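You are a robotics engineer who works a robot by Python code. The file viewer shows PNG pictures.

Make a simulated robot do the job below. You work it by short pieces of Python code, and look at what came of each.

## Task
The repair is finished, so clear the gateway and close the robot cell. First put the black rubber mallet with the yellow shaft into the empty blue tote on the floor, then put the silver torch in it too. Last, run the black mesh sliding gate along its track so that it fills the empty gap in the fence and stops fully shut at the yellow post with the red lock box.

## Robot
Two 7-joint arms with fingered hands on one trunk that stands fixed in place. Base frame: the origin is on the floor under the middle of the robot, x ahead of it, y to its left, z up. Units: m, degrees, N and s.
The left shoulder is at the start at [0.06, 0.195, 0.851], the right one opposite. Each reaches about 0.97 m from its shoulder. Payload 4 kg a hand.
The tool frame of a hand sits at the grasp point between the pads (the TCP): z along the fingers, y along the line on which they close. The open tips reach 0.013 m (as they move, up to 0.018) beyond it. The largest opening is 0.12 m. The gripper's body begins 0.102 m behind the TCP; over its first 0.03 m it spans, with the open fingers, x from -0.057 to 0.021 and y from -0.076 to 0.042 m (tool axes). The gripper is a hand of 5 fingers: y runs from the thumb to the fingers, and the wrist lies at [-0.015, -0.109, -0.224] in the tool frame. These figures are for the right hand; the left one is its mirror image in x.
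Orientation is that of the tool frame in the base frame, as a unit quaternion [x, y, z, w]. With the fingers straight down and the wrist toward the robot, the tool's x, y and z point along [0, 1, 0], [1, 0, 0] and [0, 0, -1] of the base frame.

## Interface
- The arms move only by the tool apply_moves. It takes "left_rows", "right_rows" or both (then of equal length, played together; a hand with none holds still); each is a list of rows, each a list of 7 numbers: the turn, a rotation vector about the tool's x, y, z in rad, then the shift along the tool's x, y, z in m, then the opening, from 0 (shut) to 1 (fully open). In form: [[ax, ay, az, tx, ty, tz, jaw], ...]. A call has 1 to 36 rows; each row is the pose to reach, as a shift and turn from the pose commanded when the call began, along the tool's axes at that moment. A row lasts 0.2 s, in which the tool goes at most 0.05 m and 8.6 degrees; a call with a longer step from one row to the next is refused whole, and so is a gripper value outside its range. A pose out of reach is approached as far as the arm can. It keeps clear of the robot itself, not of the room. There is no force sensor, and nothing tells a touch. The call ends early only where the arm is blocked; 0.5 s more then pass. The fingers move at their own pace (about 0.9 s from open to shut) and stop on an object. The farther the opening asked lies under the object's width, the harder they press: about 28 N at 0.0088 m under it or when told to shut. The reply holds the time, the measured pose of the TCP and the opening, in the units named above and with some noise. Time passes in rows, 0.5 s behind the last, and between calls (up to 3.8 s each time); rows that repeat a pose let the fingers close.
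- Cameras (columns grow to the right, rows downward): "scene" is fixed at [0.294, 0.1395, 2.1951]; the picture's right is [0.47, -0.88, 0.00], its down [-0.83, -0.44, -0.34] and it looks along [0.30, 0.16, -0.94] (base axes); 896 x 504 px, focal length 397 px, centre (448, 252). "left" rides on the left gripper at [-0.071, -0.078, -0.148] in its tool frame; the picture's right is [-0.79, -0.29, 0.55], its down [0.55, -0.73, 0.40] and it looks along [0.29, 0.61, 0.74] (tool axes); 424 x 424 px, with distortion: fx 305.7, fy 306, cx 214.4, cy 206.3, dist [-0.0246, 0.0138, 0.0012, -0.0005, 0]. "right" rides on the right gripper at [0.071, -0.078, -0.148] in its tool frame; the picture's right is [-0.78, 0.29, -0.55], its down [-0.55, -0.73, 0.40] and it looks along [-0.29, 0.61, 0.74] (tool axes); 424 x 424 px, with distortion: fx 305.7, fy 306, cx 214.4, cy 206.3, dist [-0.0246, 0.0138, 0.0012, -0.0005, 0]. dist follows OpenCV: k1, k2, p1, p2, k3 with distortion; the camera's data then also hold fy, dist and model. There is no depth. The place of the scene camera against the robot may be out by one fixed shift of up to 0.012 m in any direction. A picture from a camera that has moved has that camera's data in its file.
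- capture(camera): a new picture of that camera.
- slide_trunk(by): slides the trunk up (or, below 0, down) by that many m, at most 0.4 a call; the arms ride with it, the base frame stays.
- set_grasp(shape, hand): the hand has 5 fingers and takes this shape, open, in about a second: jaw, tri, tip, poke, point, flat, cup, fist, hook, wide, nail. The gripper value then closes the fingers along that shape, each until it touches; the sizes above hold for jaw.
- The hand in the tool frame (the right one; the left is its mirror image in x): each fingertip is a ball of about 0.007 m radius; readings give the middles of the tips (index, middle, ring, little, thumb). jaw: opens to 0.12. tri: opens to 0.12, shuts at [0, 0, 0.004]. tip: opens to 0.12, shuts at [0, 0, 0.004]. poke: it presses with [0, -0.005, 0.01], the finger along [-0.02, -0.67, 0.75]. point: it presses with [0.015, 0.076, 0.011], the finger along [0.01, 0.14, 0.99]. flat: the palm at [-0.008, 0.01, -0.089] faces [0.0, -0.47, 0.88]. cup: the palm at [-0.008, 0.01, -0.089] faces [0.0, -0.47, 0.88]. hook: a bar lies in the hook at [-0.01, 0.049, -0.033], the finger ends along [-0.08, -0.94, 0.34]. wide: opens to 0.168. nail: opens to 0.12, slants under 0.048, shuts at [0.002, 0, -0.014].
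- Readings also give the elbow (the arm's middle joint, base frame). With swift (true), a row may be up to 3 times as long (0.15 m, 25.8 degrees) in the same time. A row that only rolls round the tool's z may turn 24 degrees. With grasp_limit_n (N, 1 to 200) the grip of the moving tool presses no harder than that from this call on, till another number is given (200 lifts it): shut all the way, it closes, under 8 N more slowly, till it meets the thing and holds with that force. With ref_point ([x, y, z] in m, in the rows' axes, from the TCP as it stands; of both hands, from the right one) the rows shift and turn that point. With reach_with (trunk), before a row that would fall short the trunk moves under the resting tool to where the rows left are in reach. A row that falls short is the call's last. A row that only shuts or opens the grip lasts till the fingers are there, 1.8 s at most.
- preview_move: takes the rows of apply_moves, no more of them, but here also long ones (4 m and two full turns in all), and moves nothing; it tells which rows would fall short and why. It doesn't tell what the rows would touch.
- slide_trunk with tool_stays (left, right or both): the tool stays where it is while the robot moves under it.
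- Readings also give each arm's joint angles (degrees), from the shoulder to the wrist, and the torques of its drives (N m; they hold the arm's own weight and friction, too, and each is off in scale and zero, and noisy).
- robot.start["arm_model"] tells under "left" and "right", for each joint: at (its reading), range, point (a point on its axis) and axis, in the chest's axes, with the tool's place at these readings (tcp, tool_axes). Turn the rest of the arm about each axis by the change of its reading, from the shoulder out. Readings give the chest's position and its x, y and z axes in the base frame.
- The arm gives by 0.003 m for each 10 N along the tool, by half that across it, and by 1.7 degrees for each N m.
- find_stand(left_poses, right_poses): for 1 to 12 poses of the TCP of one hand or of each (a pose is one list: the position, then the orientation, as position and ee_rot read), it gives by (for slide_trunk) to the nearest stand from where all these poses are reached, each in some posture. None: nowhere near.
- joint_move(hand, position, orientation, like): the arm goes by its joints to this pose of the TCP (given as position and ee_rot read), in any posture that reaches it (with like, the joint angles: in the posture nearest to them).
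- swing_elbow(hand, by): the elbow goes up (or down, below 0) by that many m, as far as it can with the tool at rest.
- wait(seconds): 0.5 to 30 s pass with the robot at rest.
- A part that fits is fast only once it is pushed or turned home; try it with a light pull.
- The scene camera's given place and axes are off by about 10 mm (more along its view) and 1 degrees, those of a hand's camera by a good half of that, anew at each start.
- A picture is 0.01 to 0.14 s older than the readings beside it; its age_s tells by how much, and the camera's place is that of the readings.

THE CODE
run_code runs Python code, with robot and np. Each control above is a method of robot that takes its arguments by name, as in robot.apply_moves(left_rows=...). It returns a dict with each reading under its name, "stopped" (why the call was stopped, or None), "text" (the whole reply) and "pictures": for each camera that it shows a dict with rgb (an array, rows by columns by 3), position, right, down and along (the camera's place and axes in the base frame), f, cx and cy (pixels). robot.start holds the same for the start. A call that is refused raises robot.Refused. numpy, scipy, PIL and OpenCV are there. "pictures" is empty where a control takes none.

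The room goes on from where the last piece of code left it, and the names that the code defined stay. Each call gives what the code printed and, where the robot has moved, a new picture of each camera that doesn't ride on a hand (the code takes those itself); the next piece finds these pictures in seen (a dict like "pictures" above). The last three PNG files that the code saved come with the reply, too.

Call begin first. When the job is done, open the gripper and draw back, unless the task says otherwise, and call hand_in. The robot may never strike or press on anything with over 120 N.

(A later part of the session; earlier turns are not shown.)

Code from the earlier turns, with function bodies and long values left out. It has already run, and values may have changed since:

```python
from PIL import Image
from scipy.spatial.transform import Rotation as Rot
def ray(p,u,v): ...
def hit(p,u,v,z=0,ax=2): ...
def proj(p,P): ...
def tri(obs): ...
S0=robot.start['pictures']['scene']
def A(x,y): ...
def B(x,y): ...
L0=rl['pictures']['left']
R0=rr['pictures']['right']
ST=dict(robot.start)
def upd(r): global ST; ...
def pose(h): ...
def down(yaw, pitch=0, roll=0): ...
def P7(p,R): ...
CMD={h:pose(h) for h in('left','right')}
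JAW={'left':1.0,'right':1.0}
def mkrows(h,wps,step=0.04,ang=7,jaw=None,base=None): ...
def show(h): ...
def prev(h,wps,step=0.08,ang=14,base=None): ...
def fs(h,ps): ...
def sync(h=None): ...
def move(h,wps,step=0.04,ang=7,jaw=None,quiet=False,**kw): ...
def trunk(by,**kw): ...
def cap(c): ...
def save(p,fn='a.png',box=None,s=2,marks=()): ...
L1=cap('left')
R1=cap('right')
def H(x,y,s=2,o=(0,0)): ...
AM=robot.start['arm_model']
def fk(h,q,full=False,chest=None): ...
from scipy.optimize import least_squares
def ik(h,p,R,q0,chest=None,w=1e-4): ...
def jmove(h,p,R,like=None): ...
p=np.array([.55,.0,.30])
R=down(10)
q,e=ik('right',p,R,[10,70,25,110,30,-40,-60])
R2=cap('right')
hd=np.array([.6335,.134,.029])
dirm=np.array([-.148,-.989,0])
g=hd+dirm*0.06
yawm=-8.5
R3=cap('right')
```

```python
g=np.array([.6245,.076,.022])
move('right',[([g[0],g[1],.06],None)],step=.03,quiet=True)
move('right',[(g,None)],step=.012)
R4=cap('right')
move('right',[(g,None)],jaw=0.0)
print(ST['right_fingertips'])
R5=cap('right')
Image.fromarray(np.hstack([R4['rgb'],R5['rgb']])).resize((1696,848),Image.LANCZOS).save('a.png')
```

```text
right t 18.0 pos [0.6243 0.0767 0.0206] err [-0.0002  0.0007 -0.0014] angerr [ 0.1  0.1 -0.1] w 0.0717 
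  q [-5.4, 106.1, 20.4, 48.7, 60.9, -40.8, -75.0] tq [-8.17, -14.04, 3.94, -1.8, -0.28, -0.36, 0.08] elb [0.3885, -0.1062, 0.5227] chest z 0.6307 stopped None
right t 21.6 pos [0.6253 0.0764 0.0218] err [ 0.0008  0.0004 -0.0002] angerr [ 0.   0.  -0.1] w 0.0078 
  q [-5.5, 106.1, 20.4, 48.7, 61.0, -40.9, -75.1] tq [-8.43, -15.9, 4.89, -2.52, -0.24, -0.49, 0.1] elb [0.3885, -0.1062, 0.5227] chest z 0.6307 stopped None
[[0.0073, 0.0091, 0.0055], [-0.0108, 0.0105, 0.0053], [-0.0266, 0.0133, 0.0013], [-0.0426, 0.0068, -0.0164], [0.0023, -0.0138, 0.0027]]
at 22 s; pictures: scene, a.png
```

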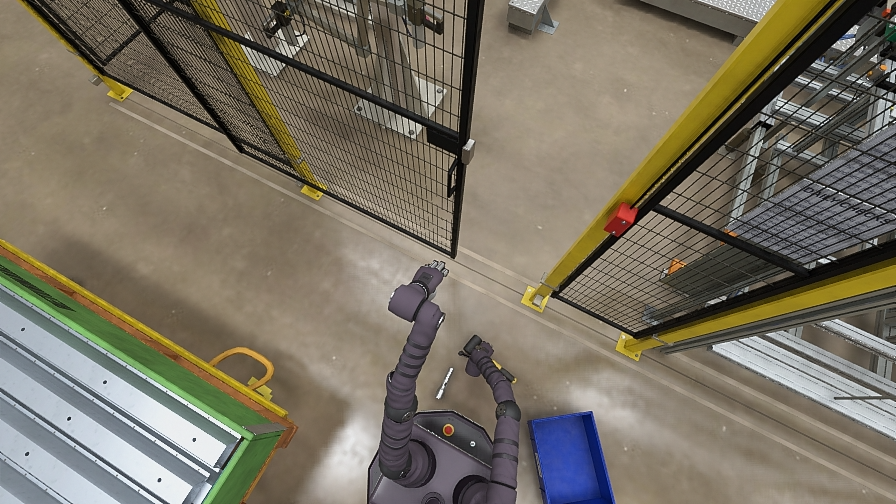

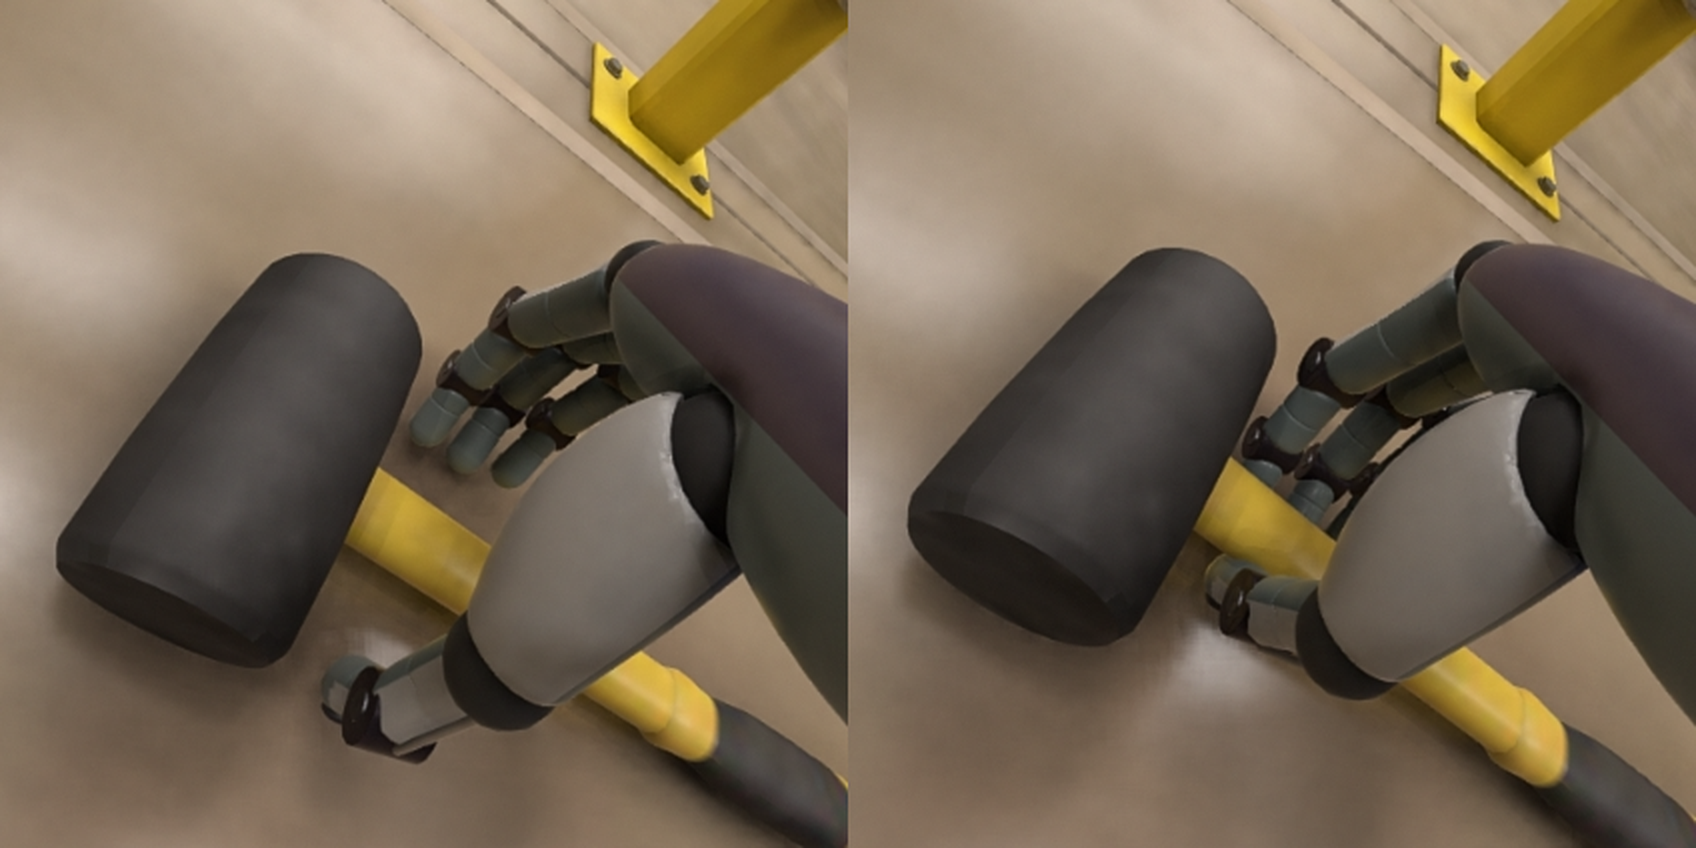

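```python
move('right',[(g+[0,0,.04],None)],step=.008)
print(ST['right_fingertips'])
R6=cap('right')
upd(robot.wait(seconds=1))
R7=cap('right')
print(ST['right_fingertips'])
Image.fromarray(np.hstack([R6['rgb'],R7['rgb']])).resize((1696,848),Image.LANCZOS).save('a.png')
```

```text
right t 23.8 pos [0.6243 0.0755 0.0631] err [-0.0002 -0.0005  0.0011] angerr [ 0.   0.2 -0.1] w 0.0087 
  q [-5.8, 99.2, 20.5, 57.4, 61.7, -43.4, -73.2] tq [-8.44, -15.74, 5.22, -2.52, -0.37, -0.42, 0.12] elb [0.3971, -0.1171, 0.5612] chest z 0.6307 stopped None
[[0.0032, 0.0103, 0.0051], [-0.0097, 0.0094, 0.0036], [-0.027, 0.0107, -0.0014], [-0.0421, 0.005, -0.0173], [0.0009, -0.013, 0.0012]]
[[0.0032, 0.0103, 0.0051], [-0.01, 0.0079, 0.0038], [-0.027, 0.0107, -0.0014], [-0.0437, 0.0057, -0.0165], [0.0009, -0.013, 0.0012]]
at 25 s; pictures: scene, a.png
```

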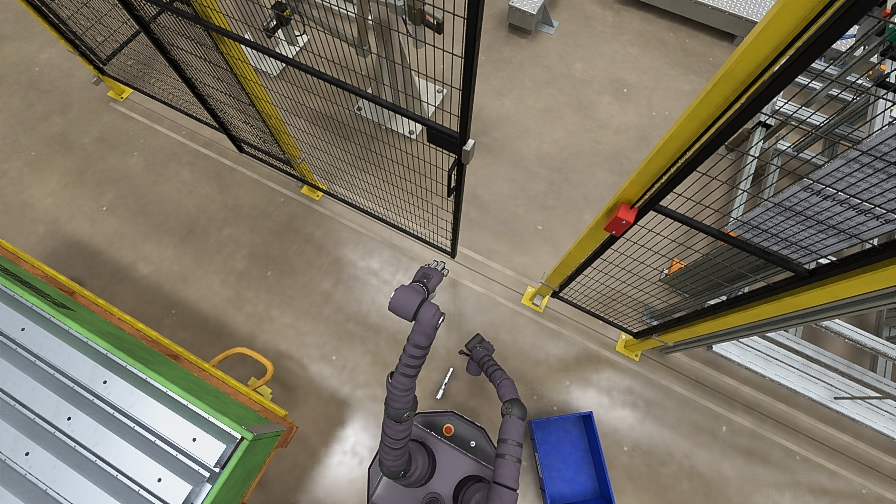

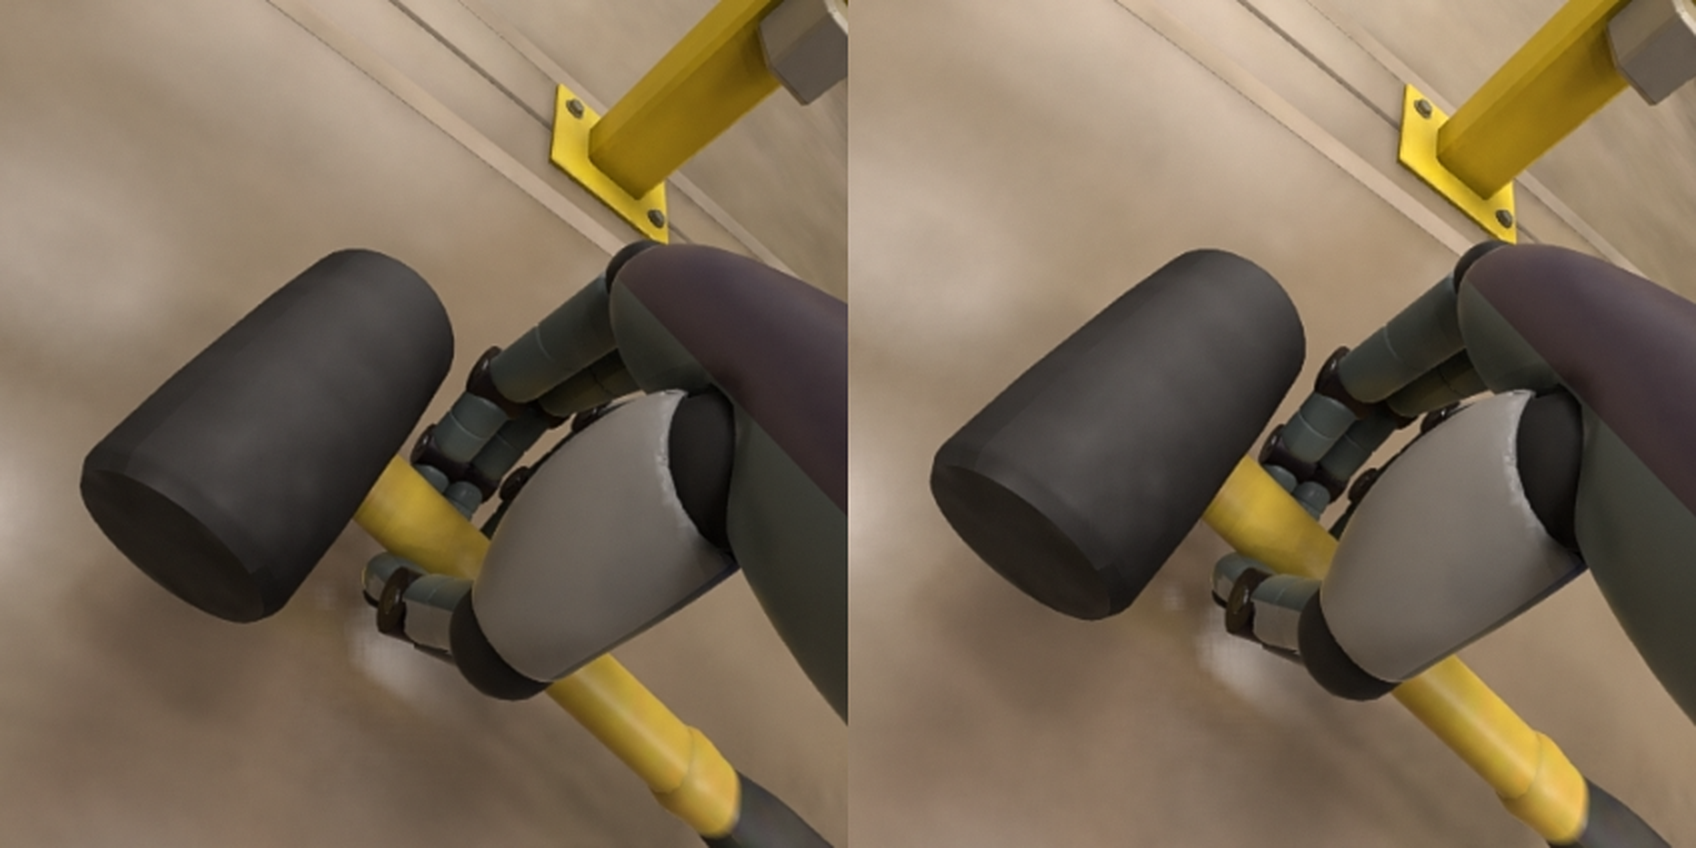

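```python
move('right',[(g+[0,0,.09],None)],step=.008)
print(ST['right_fingertips'])
R8=cap('right')
Image.fromarray(np.hstack([R7['rgb'],R8['rgb']])).resize((1696,848),Image.LANCZOS).save('a.png')
S1=cap('scene');save(S1,'b.png',(420,300,620,504),5)
```

```text
right t 26.8 pos [0.6251 0.0755 0.1114] err [ 0.0006 -0.0005 -0.0006] angerr [ 0.   0.  -0.1] w 0.0077 
  q [-5.1, 92.1, 22.3, 65.6, 62.5, -46.4, -73.1] tq [-8.48, -16.1, 6.01, -2.42, -0.27, -0.53, 0.08] elb [0.4104, -0.137, 0.6011] chest z 0.6311 stopped None
[[0.0036, 0.0088, 0.0029], [-0.0114, 0.007, 0.0037], [-0.0276, 0.0102, 0.0006], [-0.0428, 0.0046, -0.0168], [0.0003, -0.0112, 0.0019]]
at 27 s; pictures: scene, a.png, b.png
```

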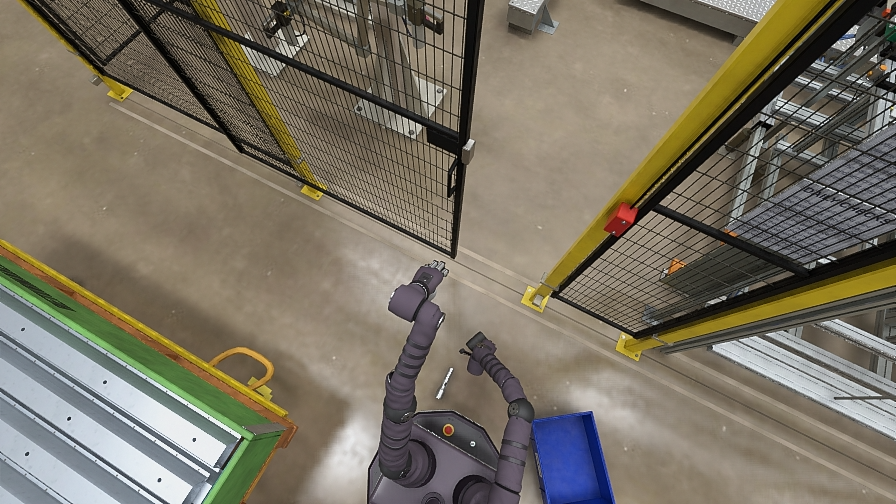

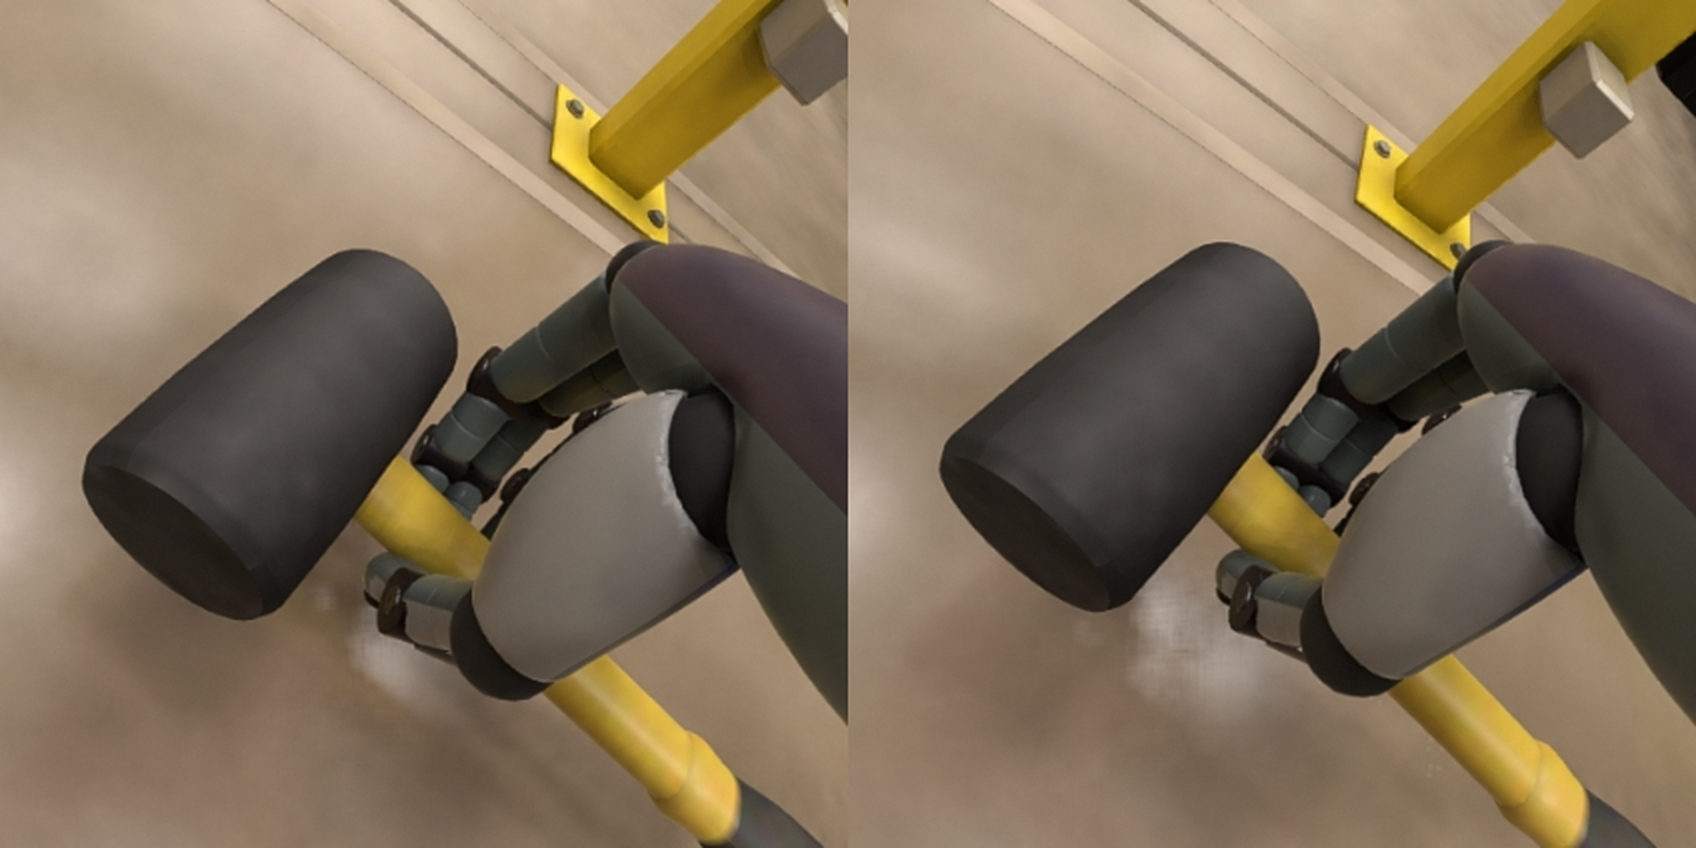

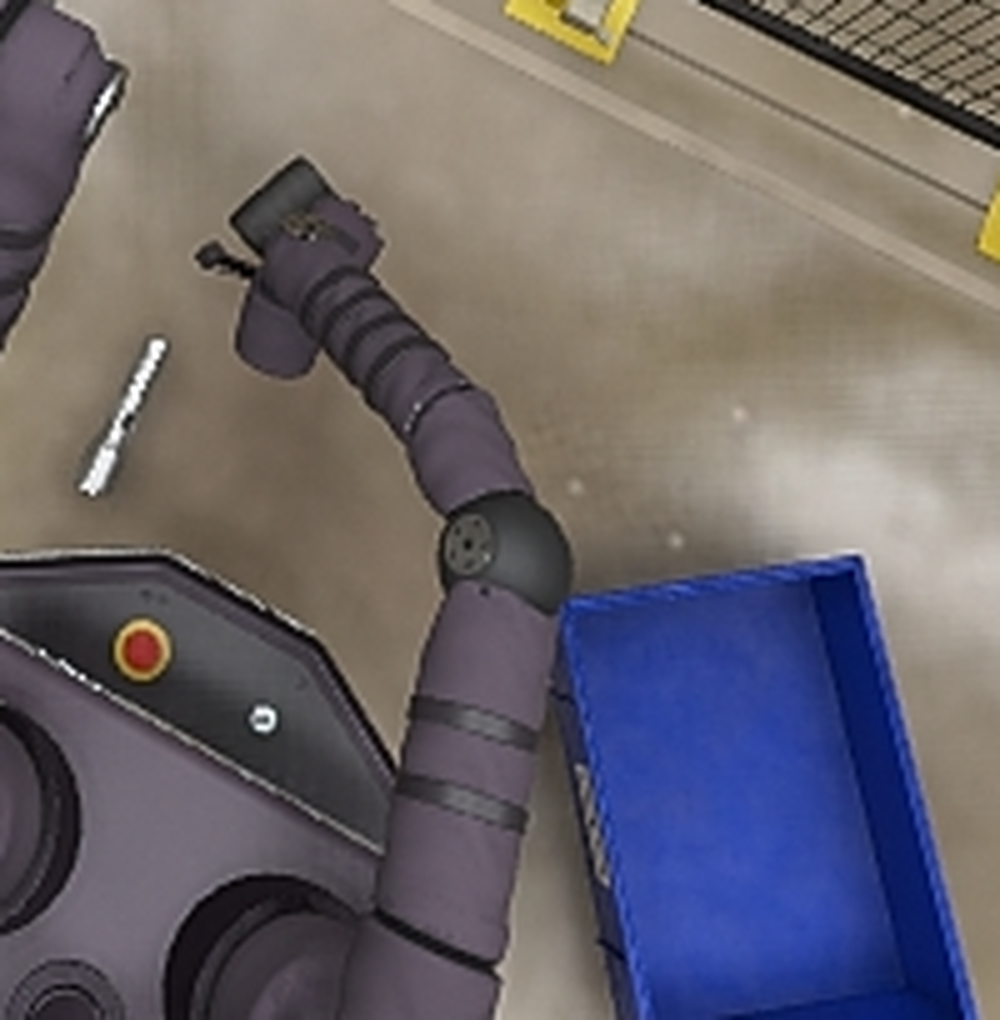

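```python
# triangulate bolts and plate corners from hand views
b1=tri([(R1,*H(482,276)),(R2,*H(485,283)),(R3,*H(526,152)),(R4,*H(613,67))]);print('bolt far-left',b1)
b2=tri([(R3,*H(600,252)),(R4,*H(701,184)),(R0,*H(961-848,482))]);print('bolt near-right',b2)
c1=tri([(R1,*H(441,291)),(R2,*H(446,313)),(R3,*H(497,205)),(R4,*H(590,120)),(L0,*H(785,400)),(L1,*H(772,350)),(R0,*H(898-848,460))]);print('c near-left',c1)
gb=tri([(L0,*H(606,527)),(L1,*H(565,491))]);print('gate bottom',gb)
pts=[([.632,.133,.03],A(370,262)),([.606,-.051,.02],A(485,350)),([.591,-.150,.013],A(547,397)),(c1[0],A(565,90)),(hit(R1,*H(483,262),.005),A(593,22)),
     (hit(R1,*H(768,696),.005),A(1033,324)),(hit(R1,*H(709,622),.005),A(943,277))]
def corr(p,x):
    Rr=Rot.from_rotvec(x[:3]);q=dict(p);q['position']=np.array(p['position'])+x[3:]
    for k in('right','down','along'): q[k]=Rr.apply(p[k])
    return q
def f(x): return np.r_[np.concatenate([proj(corr(S0,x),P)-uv for P,uv in pts]),x[3:]/0.012,x[:3]/0.03]
sx=least_squares(f,np.zeros(6));print(sx.x,np.round(sx.fun,1));SX=sx.x
SC=corr(S0,SX)
def C(x,y): return H(x,y,5,(420,300))
for n,(u,v),z in [('torch a',A(287,352),.013),('torch b',A(233,474),.015)]: print(n,hit(SC,u,v,z))
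for z in (.12,.15,.17):
    print(z,[hit(SC,*C(*uv),z) for uv in((562,598),(862,555),(975,1015),(640,1015))])
print('floor',[hit(SC,*C(*uv),.005) for uv in((808,575),(907,985))])
# mallet in tool frame
pp,RR=pose('right')
o,d1=ray(R8,*H(385,483));o,d2=ray(R8,*H(722,822))
for dist in(.15,.16,.17,.18):
    a=o+d1*dist;L=.156
    bq=d2@(o-a);cq=(o-a)@(o-a)-L*L;s=-bq+np.sqrt(bq*bq-cq);b=o+d2*s
    print(dist,RR.inv().apply(a-pp),RR.inv().apply(b-pp),s)
```

```text
bolt far-left (array([ 1.06  , -0.0143,  0.0115]), [array([-0. ,  0.6]), array([-0. ,  0.5]), array([-0.5, -0.5]), array([ 0.4, -1.4])])
bolt near-right (array([ 1.0117, -0.1136,  0.0065]), [array([ 0.3, -0.7]), array([-1.3, -1.8]), array([0.3, 1. ])])
c near-left (array([ 1.0522, -0.0051, -0.0313]), [array([7.4, 0.1]), array([ 5., -6.]), array([ -5.5, -11.1]), array([-12.4,  -7.7]), array([8.1, 7.6]), array([9.2, 9.5]), array([11.4, -7.1])])
gate bottom (array([0.9609, 0.4317, 0.2026]), [array([ 0.5, -0.6]), array([-0.6,  0.7])])
[ 0.0036 -0.0334 -0.0074 -0.0062 -0.0099  0.0022] [-0.1  2.3  0.   1.4  0.3  1.5  3.8 -7.2 -0.3  1.5 -1.3  0.1 -2.   0.2 -0.5 -0.8  0.2  0.1 -1.1 -0.2]
torch a [0.4894 0.1838 0.013 ]
torch b [0.3222 0.1758 0.015 ]
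0.12 [array([ 0.4466, -0.275 ,  0.12  ]), array([ 0.6179, -0.5202,  0.12  ]), array([ 0.2987, -0.744 ,  0.12  ]), array([ 0.1588, -0.4741,  0.12  ])]
0.15 [array([ 0.4443, -0.2692,  0.15  ]), array([ 0.6132, -0.5108,  0.15  ]), array([ 0.2985, -0.7313,  0.15  ]), array([ 0.1607, -0.4654,  0.15  ])]
0.17 [array([ 0.4428, -0.2653,  0.17  ]), array([ 0.61  , -0.5045,  0.17  ]), array([ 0.2984, -0.7229,  0.17  ]), array([ 0.1619, -0.4596,  0.17  ])]
floor [array([ 0.5924, -0.5133,  0.005 ]), array([ 0.2929, -0.7261,  0.005 ])]
0.15 [ 0.028  -0.002  -0.0255] [-0.1247 -0.0282 -0.0077] 0.24590471078662052
0.16 [ 0.0251  0.003  -0.0174] [-0.1274 -0.0276 -0.0058] 0.24926335572643848
0.17 [ 0.0222  0.008  -0.0092] [-0.1297 -0.027  -0.0041] 0.2521282960168279
0.18 [ 0.0194  0.0131 -0.0011] [-0.1315 -0.0265 -0.0028] 0.25443195239920935
at 27 s; pictures: none, as the robot has not moved
```

```python
wp=[([.62,.07,.27],None),([.58,-.2,.29],down(-35)),([.50,-.40,.29],down(-50))]
prev('right',wp+[([.47,-.49,.29],down(-45)),([.47,-.49,.03],down(-45))])
move('right',wp[:1],step=.015)
move('right',wp[1:2],step=.02,ang=2.5)
print(ST['right_fingertips'])
R9=cap('right');save(R9,'a.png')
S1=corr(cap('scene'),SX);save(S1,'b.png',(450,300,650,504),5)
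```

```text
every row is in reach
right fingertips at the last pose, as now bent (base frame): [[0.479, -0.494, 0.026], [0.467, -0.503, 0.026], [0.457, -0.517, 0.03], [0.443, -0.524, 0.047], [0.462, -0.482, 0.028]]
right t 29.5 pos [0.62   0.0718 0.27  ] err [ 0.      0.0018 -0.    ] angerr [ 0.   0.  -0.1] w 0.0019 
  q [-4.9, 71.3, 27.6, 83.0, 73.0, -52.6, -78.8] tq [-8.64, -15.74, 6.97, -3.26, -0.3, -0.42, 0.11] elb [0.4001, -0.1795, 0.7229] chest z 0.631 stopped None
right t 32.8 pos [ 0.579  -0.2002  0.2905] err [-0.001  -0.0002  0.0005] angerr [ 0.   0.4 -0.1] w 0.0011 
  q [15.4, 50.3, 21.2, 105.8, 70.7, -51.5, -60.6] tq [-8.01, -13.52, 5.63, -2.69, -0.3, -0.77, 0.1] elb [0.3478, -0.3265, 0.7972] chest z 0.6312 stopped None
[[0.0068, 0.0058, 0.0044], [-0.0116, 0.0039, 0.0037], [-0.0269, 0.0087, 0.0006], [-0.0434, 0.005, -0.017], [0.0022, -0.0109, 0.0024]]
at 33 s; pictures: scene, a.png, b.png
```

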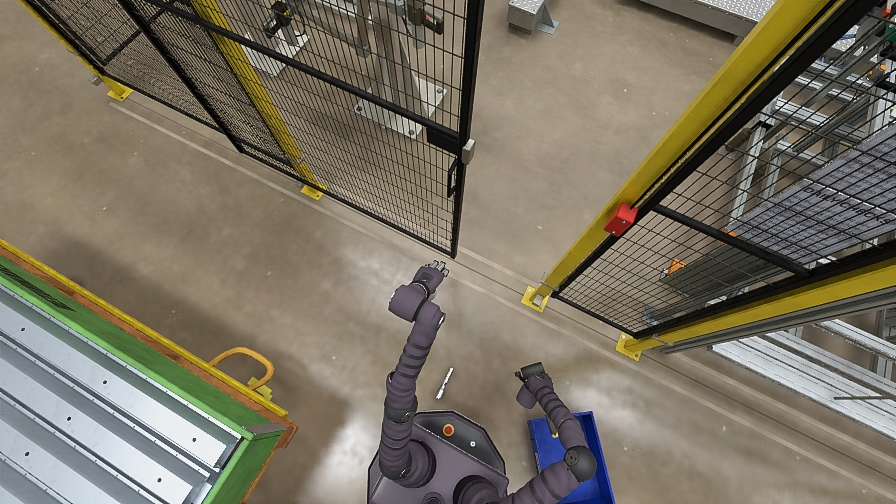

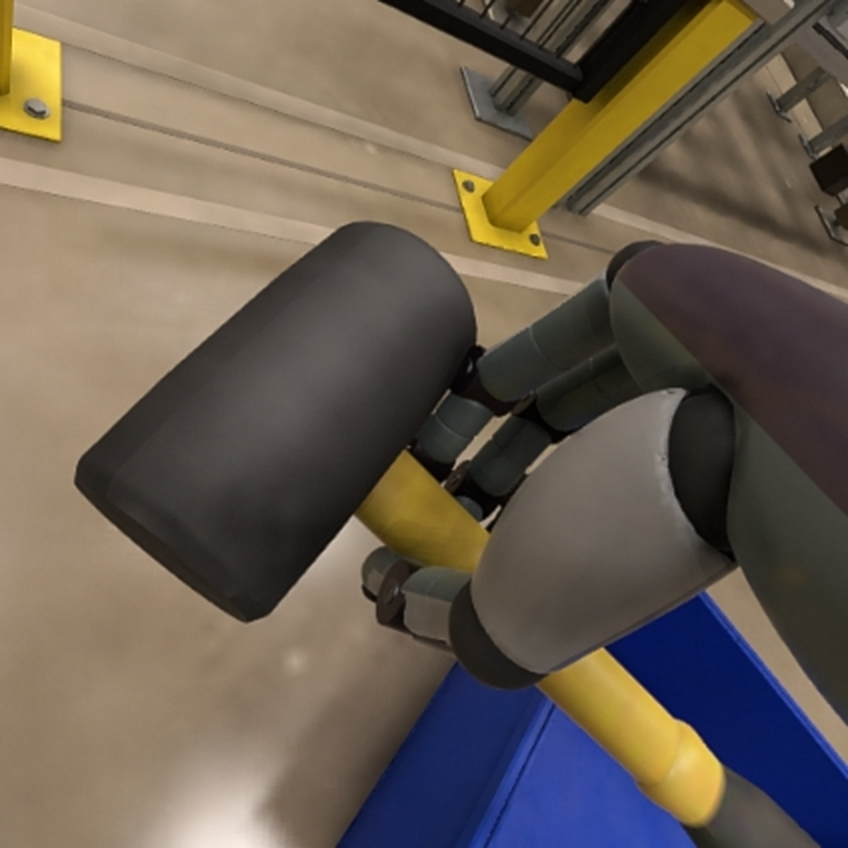

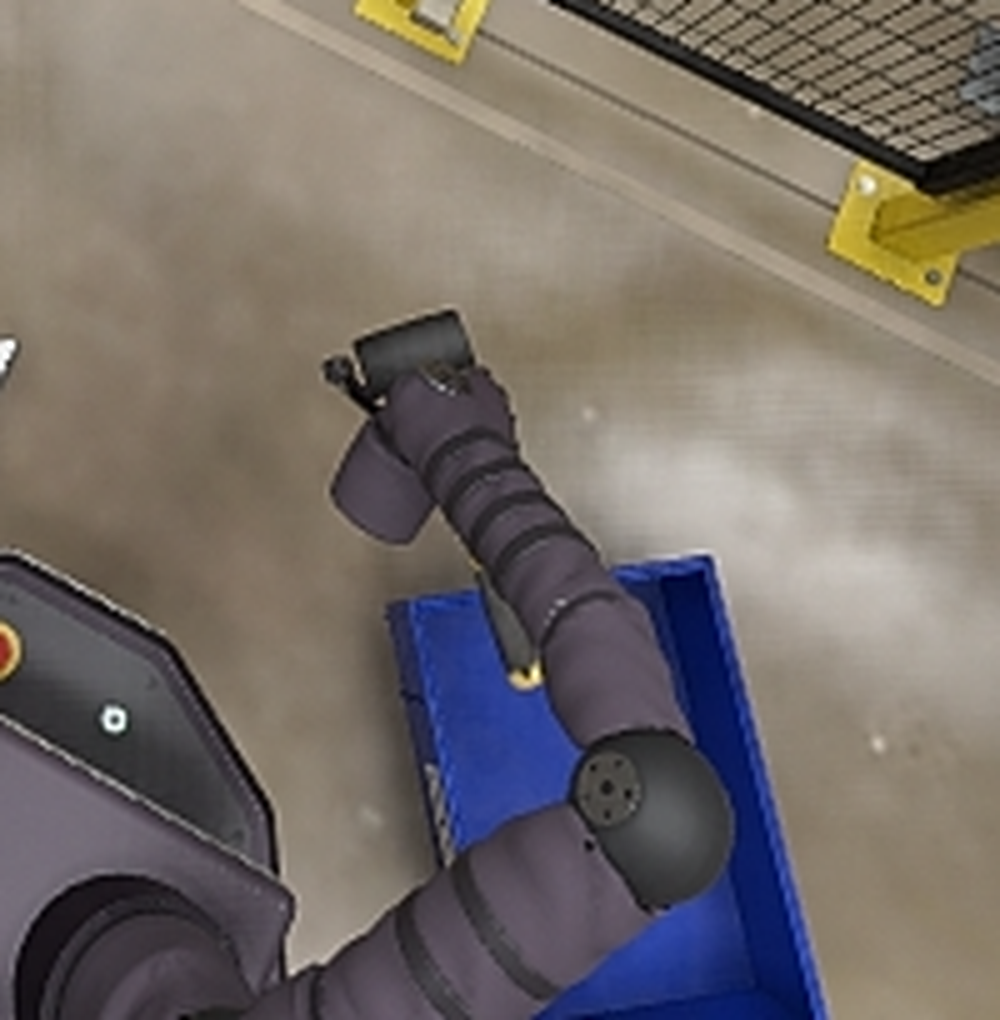

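```python
def D(x,y): return H(x,y,5,(450,300))
def linedist(p,uv,Pa,Pb):
    o,d=ray(p,*uv);n=np.cross(Pa-o,Pb-o);n/=np.linalg.norm(n);return (d@n)*p['f']
def fitm(Rp,start,collar,headc,Sp=None,end=None,sh=None):
    pp,RR=pose('right')
    def f(x):
        a=x[:3];d=np.array([-np.cos(x[3])*np.cos(x[4]),np.sin(x[3])*np.cos(x[4]),np.sin(x[4])])
        W=lambda s:pp+RR.apply(a+d*s)
        r=[*(proj(Rp,W(.031))-H(*start))*.5,*(proj(Rp,W(.188))-H(*collar)),*(proj(Rp,W(0))-H(*headc))*.3,(a+d*.05)[1]*300]
        if Sp is not None:
            r+=[*(proj(Sp,W(.287))-end)*2]
            if sh: r+=[*(proj(Sp,W(0))-sh)*2]
        return r
    s=least_squares(f,[.055,0,-.02,0,0]);x=s.x
    d=np.array([-np.cos(x[3])*np.cos(x[4]),np.sin(x[3])*np.cos(x[4]),np.sin(x[4])])
    print('head',x[:3],'yaw,tilt',np.degrees(x[3:]),'end',x[:3]+d*.287,np.round(s.fun,1));return x[:3],d
mh,md=fitm(R9,(380,483),(708,797),(285,415),S1,D(529,688),D(414,352))
# rim height from far long edge + front edge
for z in (.11,.13,.15,.17):
    c1_,c2_,c3_=[hit(S1,*D(*uv),z) for uv in((410,600),(712,555),(830,1015))]
    print(z,c1_,c2_,c3_,[round(linedist(R9,H(*uv),c2_,c3_),1) for uv in((705,592),(846,775))],[round(linedist(R9,H(*uv),c1_,c2_),1) for uv in((540,692),(455,840))])
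```

```text
head [ 0.0554  0.0119 -0.0111] yaw,tilt [-10.0454   3.5949] end [-0.2267 -0.0381  0.0069] [-1.3 -0.1 -0.1  0.6  1.  -1.7  1.   1.  -1.2  0.1  2.8]
0.11 [ 0.4448 -0.2759  0.11  ] [ 0.6195 -0.5233  0.11  ] [ 0.3008 -0.7522  0.11  ] [np.float64(-10.2), np.float64(-6.0)] [np.float64(11.0), np.float64(9.3)]
0.13 [ 0.4433 -0.272   0.13  ] [ 0.6163 -0.517   0.13  ] [ 0.3007 -0.7438  0.13  ] [np.float64(-4.5), np.float64(-1.3)] [np.float64(4.2), np.float64(1.8)]
0.15 [ 0.4418 -0.2682  0.15  ] [ 0.6132 -0.5108  0.15  ] [ 0.3006 -0.7353  0.15  ] [np.float64(1.7), np.float64(3.7)] [np.float64(-3.4), np.float64(-6.5)]
0.17 [ 0.4403 -0.2643  0.17  ] [ 0.61   -0.5045  0.17  ] [ 0.3005 -0.7269  0.17  ] [np.float64(8.4), np.float64(9.1)] [np.float64(-11.7), np.float64(-15.6)]
at 33 s; pictures: none, as the robot has not moved
```

```python
TC1=np.array([.4425,-.270,0]);TU=np.array([-.815,-.58,0]);TV=np.array([.58,-.815,0])
def tuv(P): P=np.array(P)-TC1;return np.array([P@TU,P@TV,P[2]])
def tP(u,v,z): return TC1+TU*u+TV*v+[0,0,z]
move('right',[([.451,-.501,.27],down(-44.6)),([.451,-.501,.21],down(-44.6))],step=.018,ang=2.5)
print(ST['right_fingertips'])
R10=cap('right')
rim=[tP(u,v,.14) for u in np.linspace(0,.4,11) for v in(0,.3)]+[tP(u,v,.14) for v in np.linspace(0,.3,11) for u in(0,.4)]
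save(R10,'a.png',marks=rim)
S1=corr(cap('scene'),SX);save(S1,'b.png',(480,360,680,504),5)
```

```text
right t 38.0 pos [ 0.4502 -0.5006  0.2099] err [-0.0008  0.0004 -0.0001] angerr [ 0.1  0.  -0. ] w 0.0 
  q [48.0, 44.7, 12.5, 111.1, 37.0, -34.3, -45.5] tq [-5.41, -14.15, 4.06, -1.77, -0.47, -1.11, 0.16] elb [0.2488, -0.4576, 0.7734] chest z 0.6305 stopped None
[[0.0067, 0.0042, 0.0035], [-0.01, 0.0023, 0.0043], [-0.0269, 0.0087, 0.0006], [-0.0412, 0.0076, -0.0178], [0.0004, -0.0102, 0.0031]]
at 38 s; pictures: scene, a.png, b.png
```

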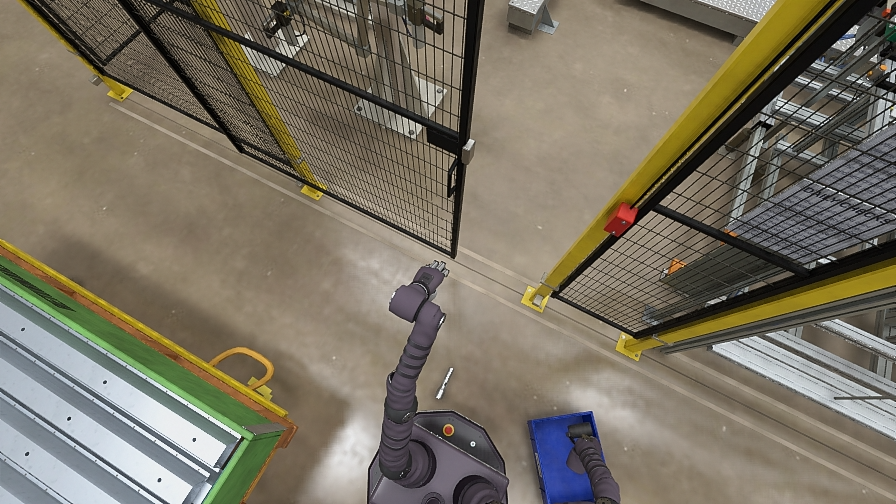

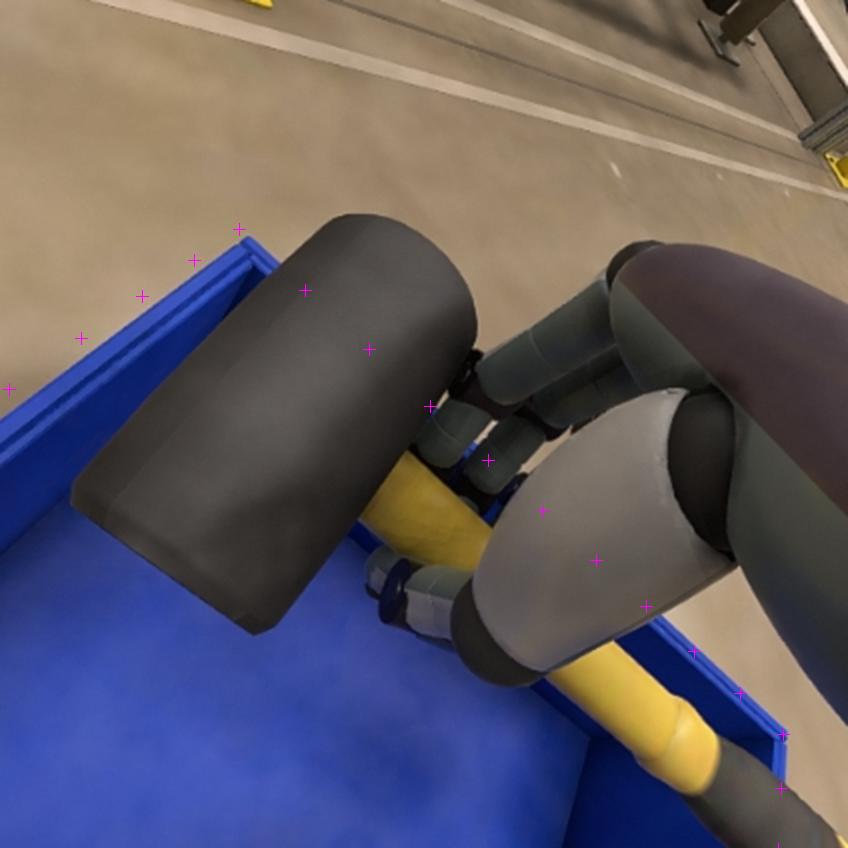

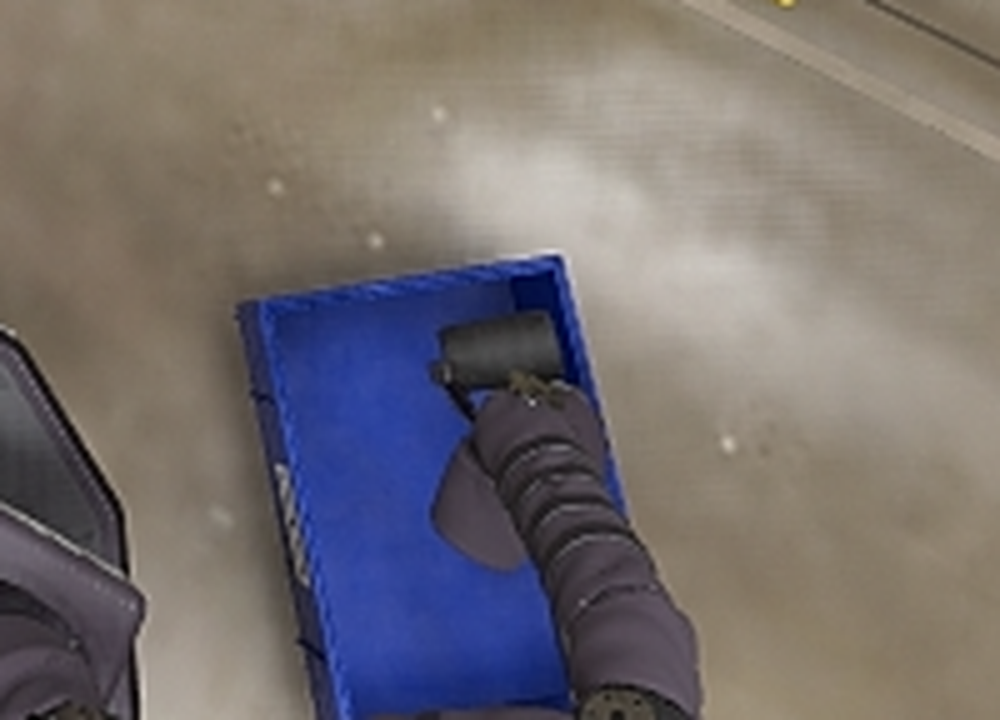

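```python
def E(x,y): return H(x,y,5,(480,360))
print('c2',tri([(R10,*H(247,237)),(S1,*E(562,255))]))
for z in (.135,.14,.147):
    print(z,'c2',tuv(hit(R10,*H(247,237),z)),'front',tuv(hit(R10,*H(0,422),z)),'front in',tuv(hit(R10,*H(0,450),z)),'c3',tuv(hit(R10,*H(787,735),z)),'c3in',tuv(hit(R10,*H(773,741),z)))
print('floor',tuv(hit(R10,*H(590,738),.004)),tuv(hit(R10,*H(565,846),.004)),tuv(hit(R10,*H(0,553),.004)))
mh,md=fitm(R10,(383,485),(704,768),(280,418))
pp,RR=pose('right')
print(tuv(pp+RR.apply(mh-md*.029)),tuv(pp+RR.apply(mh+md*.29)),tuv(pp))
for z in (.21,.23):print(tuv(hit(S1,*E(500,350),z)))
o,d=ray(R10,*H(280,418));print([tuv(o+d*s) for s in(.14,.15,.16,.17)])
o,d=ray(R10,*H(846,846));print([tuv(o+d*s) for s in(.3,.32,.34)])
```

```text
c2 (array([ 0.6145, -0.5166,  0.1376]), [array([-2.2, -0.4]), array([0.3, 0.3])])
0.135 c2 [0.0037 0.3045 0.135 ] front [0.0053 0.1718 0.135 ] front in [0.0124 0.1651 0.135 ] c3 [0.4111 0.306  0.135 ] c3in [0.3988 0.2953 0.135 ]
0.14 c2 [0.0051 0.3    0.14  ] front [0.0068 0.1703 0.14  ] front in [0.0136 0.1637 0.14  ] c3 [0.4035 0.3015 0.14  ] c3in [0.3914 0.291  0.14  ]
0.147 c2 [0.0072 0.2937 0.147 ] front [0.0088 0.1682 0.147 ] front in [0.0155 0.1618 0.147 ] c3 [0.3928 0.2952 0.147 ] c3in [0.3811 0.285  0.147 ]
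floor [0.3881 0.2916 0.004 ] [0.3906 0.221  0.004 ] [0.0167 0.1643 0.004 ]
head [ 0.057   0.0037 -0.021 ] yaw,tilt [-4.7206  7.1325] end [-0.2268 -0.0197  0.0147] [-0.9  0.9  0.1 -0.1  1.2 -1.2 -0.1]
[0.042  0.1836 0.2345] [0.3573 0.2124 0.1947] [0.1275 0.1924 0.2099]
[0.0684 0.1958 0.21  ]
[0.0666 0.1897 0.23  ]
[array([0.0705, 0.1779, 0.2392]), array([0.0705, 0.1832, 0.2307]), array([0.0706, 0.1885, 0.2222]), array([0.0706, 0.1937, 0.2137])]
[array([0.315 , 0.2091, 0.2207]), array([0.3314, 0.2161, 0.2115]), array([0.3477, 0.2231, 0.2023])]
at 38 s; pictures: none, as the robot has not moved
```

```python
q_=tP(.130,.188,0)
move('right',[([q_[0],q_[1],.12],None)],step=.012)
Ra=cap('right')
move('right',[([q_[0],q_[1],.04],None)],step=.012)
Rb=cap('right')
print(ST['right_fingertips'])
Image.fromarray(np.hstack([Ra['rgb'],Rb['rgb']])).resize((1696,848),Image.LANCZOS).save('a.png')
```

```text
right t 40.2 pos [ 0.4446 -0.4986  0.1197] err [-0.001   0.     -0.0003] angerr [ 0.3 -0.  -0. ] w 0.0 
  q [51.7, 58.8, 13.4, 103.5, 27.4, -39.2, -41.2] tq [-5.52, -14.57, 3.92, -0.65, -0.36, -1.15, 0.15] elb [0.2606, -0.479, 0.69] chest z 0.6306 stopped None
right t 42.0 pos [ 0.4453 -0.4966  0.0393] err [-0.0003  0.002  -0.0007] angerr [ 0.1  0.  -0. ] w 0.0 
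  q [53.3, 71.3, 13.0, 92.7, 22.2, -40.0, -40.0] tq [-5.75, -14.4, 4.03, -0.45, -0.43, -1.21, 0.15] elb [0.274, -0.4783, 0.61] chest z 0.6306 stopped None
[[0.0069, 0.0007, 0.0036], [-0.0108, -0.0022, 0.002], [-0.0268, 0.0064, -0.0011], [-0.0424, 0.0111, -0.0165], [0.0001, -0.0085, 0.0042]]
at 42 s; pictures: scene, a.png
```

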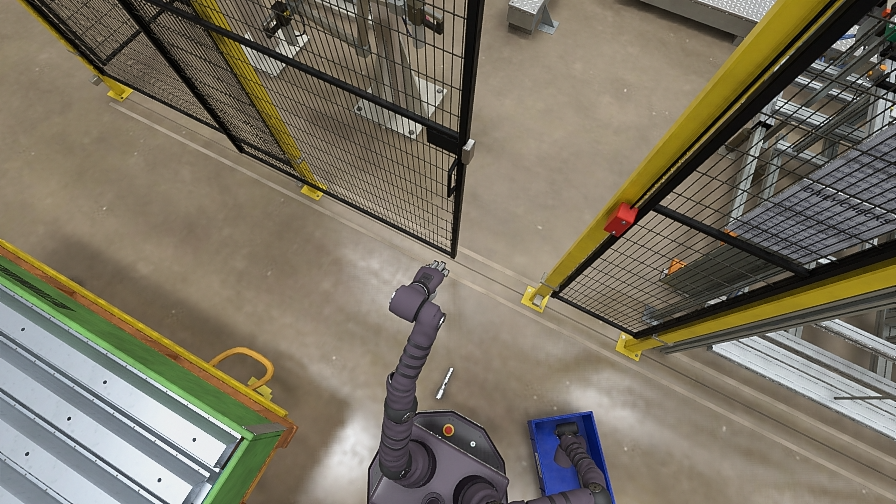

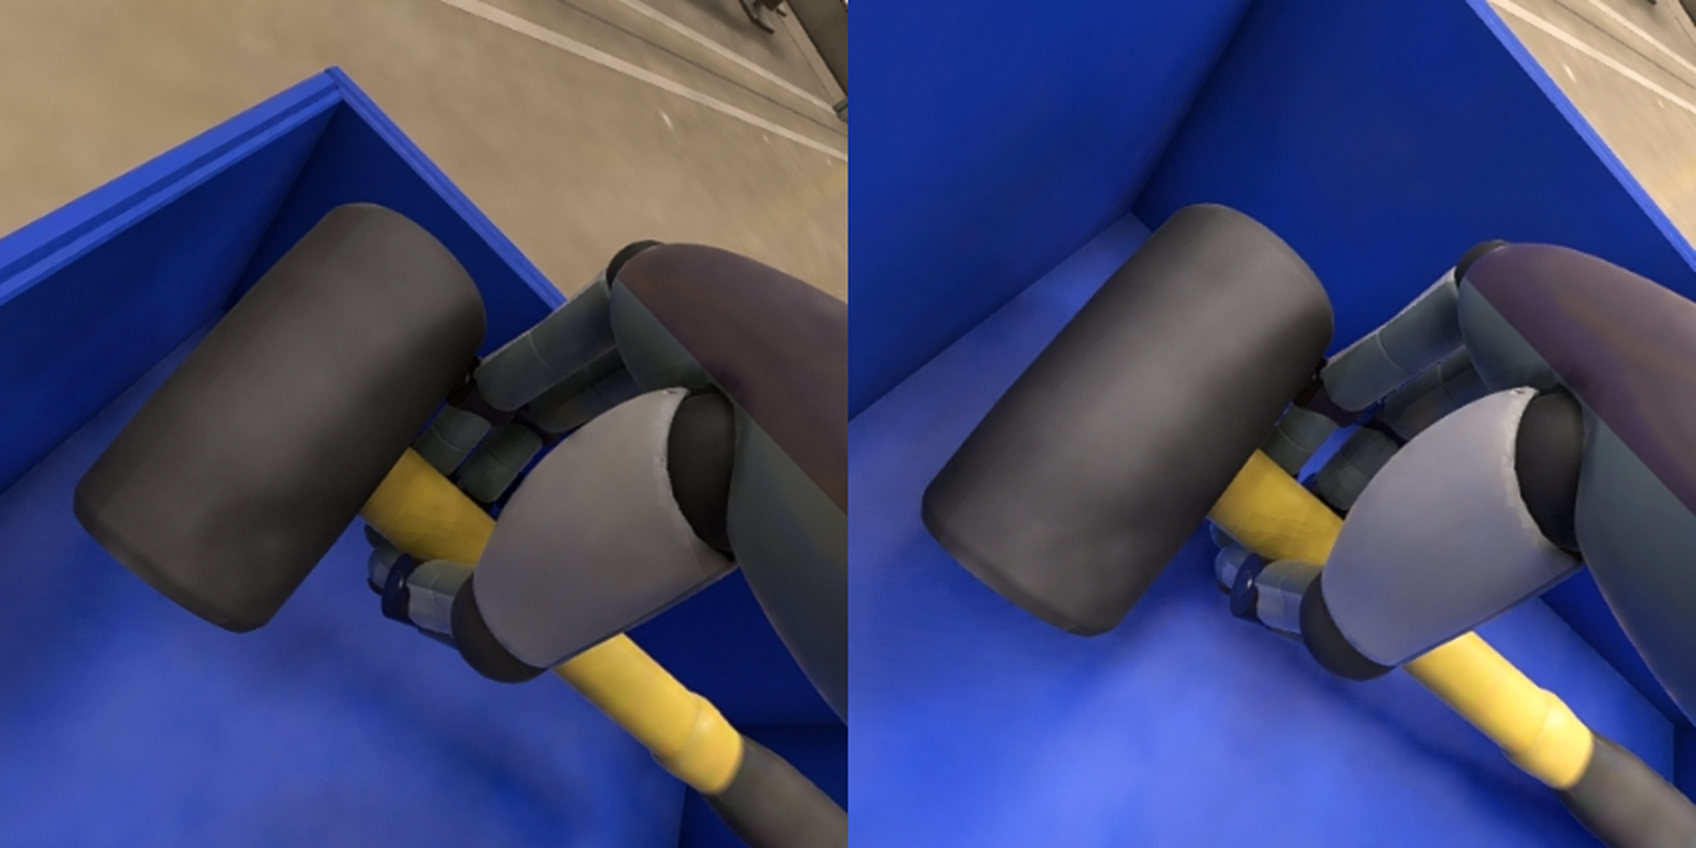

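```python
X,res=tri([(Ra,*H(222,315)),(Rb,*H(283,211))]);print(tuv(X),res)
X,res=tri([(R10,*H(590,738)),(Ra,*H(692,730)),(Rb,*H(826,727))]);print(tuv(X),res)
move('right',[([q_[0],q_[1],.021],None)],step=.004)
Ra=cap('right')
def jawramp(h,to,n):
    j0=JAW[h];rows=[[0,0,0,0,0,0,float(j0+(to-j0)*(i+1)/n)] for i in range(n)]
    upd(robot.apply_moves(**{h+'_rows':rows}));JAW[h]=to;show(h)
Image.fromarray(Ra['rgb']).resize((848,848),Image.LANCZOS).save('a.png')
print(ST['right_fingertips'])
```

```text
[0.0205 0.2814 0.0104] [array([-0.4, -0.3]), array([0.5, 0.3])]
[0.3904 0.2909 0.0015] [array([-0.3,  1.3]), array([ 0.9, -0.7]), array([-1., -1.])]
right t 43.5 pos [ 0.4463 -0.5     0.0236] err [ 0.0007 -0.0014  0.0026] angerr [ 0.3 -0.  -0.1] w 0.0 
  q [53.4, 73.8, 12.7, 89.7, 21.2, -39.1, -39.6] tq [-6.37, -10.49, 4.17, 1.78, 0.0, 0.17, 0.13] elb [0.2712, -0.4745, 0.5962] chest z 0.6306 stopped None
[[0.0052, 0.0034, 0.0043], [-0.0107, -0.0024, 0.0021], [-0.0266, 0.0044, -0.0006], [-0.0418, 0.0112, -0.0158], [0.0014, -0.0064, 0.003]]
at 43 s; pictures: scene, a.png
```

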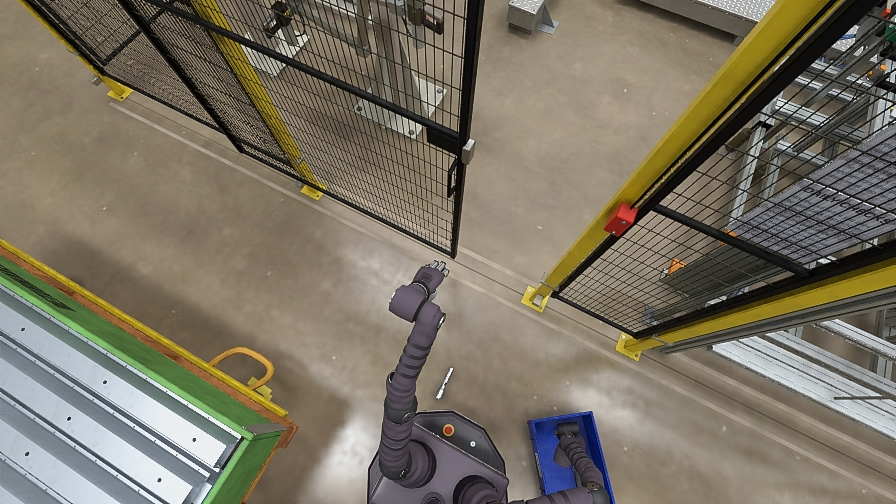

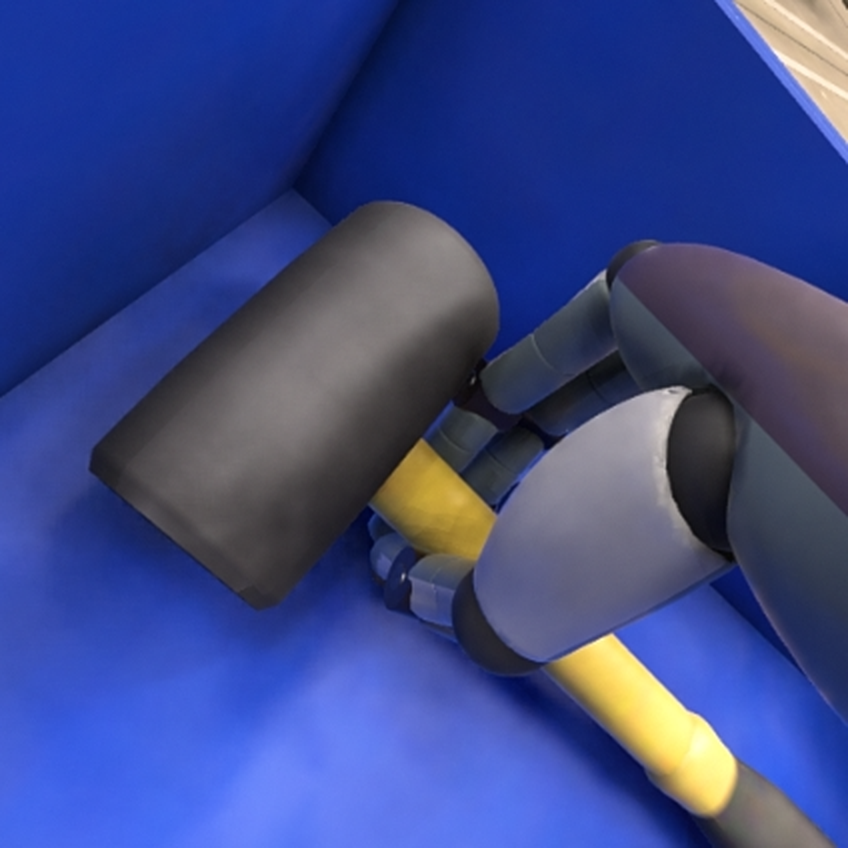

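```python
move('right',[([q_[0],q_[1],.0255],None)],step=.004)
jawramp('right',0.45,14)
Ra=cap('right')
move('right',[([q_[0],q_[1],.08],None)],step=.012)
Rb=cap('right')
Image.fromarray(np.hstack([Ra['rgb'],Rb['rgb']])).resize((1696,848),Image.LANCZOS).save('a.png')
```

```text
right t 44.5 pos [ 0.4459 -0.4971  0.0261] err [0.0003 0.0015 0.0006] angerr [ 0.3 -0.  -0.1] w 0.0 
  q [53.3, 73.5, 12.7, 90.3, 21.4, -39.4, -39.6] tq [-6.41, -14.2, 3.89, -0.61, -0.34, -1.2, 0.08] elb [0.2755, -0.4734, 0.597] chest z 0.6305 stopped None
right t 48.8 pos [ 0.4466 -0.4975  0.0249] err [ 0.001   0.0011 -0.0006] angerr [ 0.1 -0.1 -0.1] w 0.0533 
  q [53.2, 73.6, 12.7, 90.1, 21.4, -39.5, -39.6] tq [-5.65, -13.04, 3.64, -0.41, -0.34, -0.86, 0.1] elb [0.2751, -0.473, 0.598] chest z 0.6306 stopped None
right t 50.3 pos [ 0.4458 -0.4972  0.0796] err [ 0.0002  0.0014 -0.0004] angerr [ 0.  -0.1 -0.1] w 0.0533 
  q [52.4, 65.1, 13.2, 98.5, 24.6, -40.0, -40.4] tq [-5.66, -13.26, 3.59, 0.14, -0.17, -0.71, 0.05] elb [0.2689, -0.4767, 0.6501] chest z 0.6305 stopped None
at 50 s; pictures: scene, a.png
```

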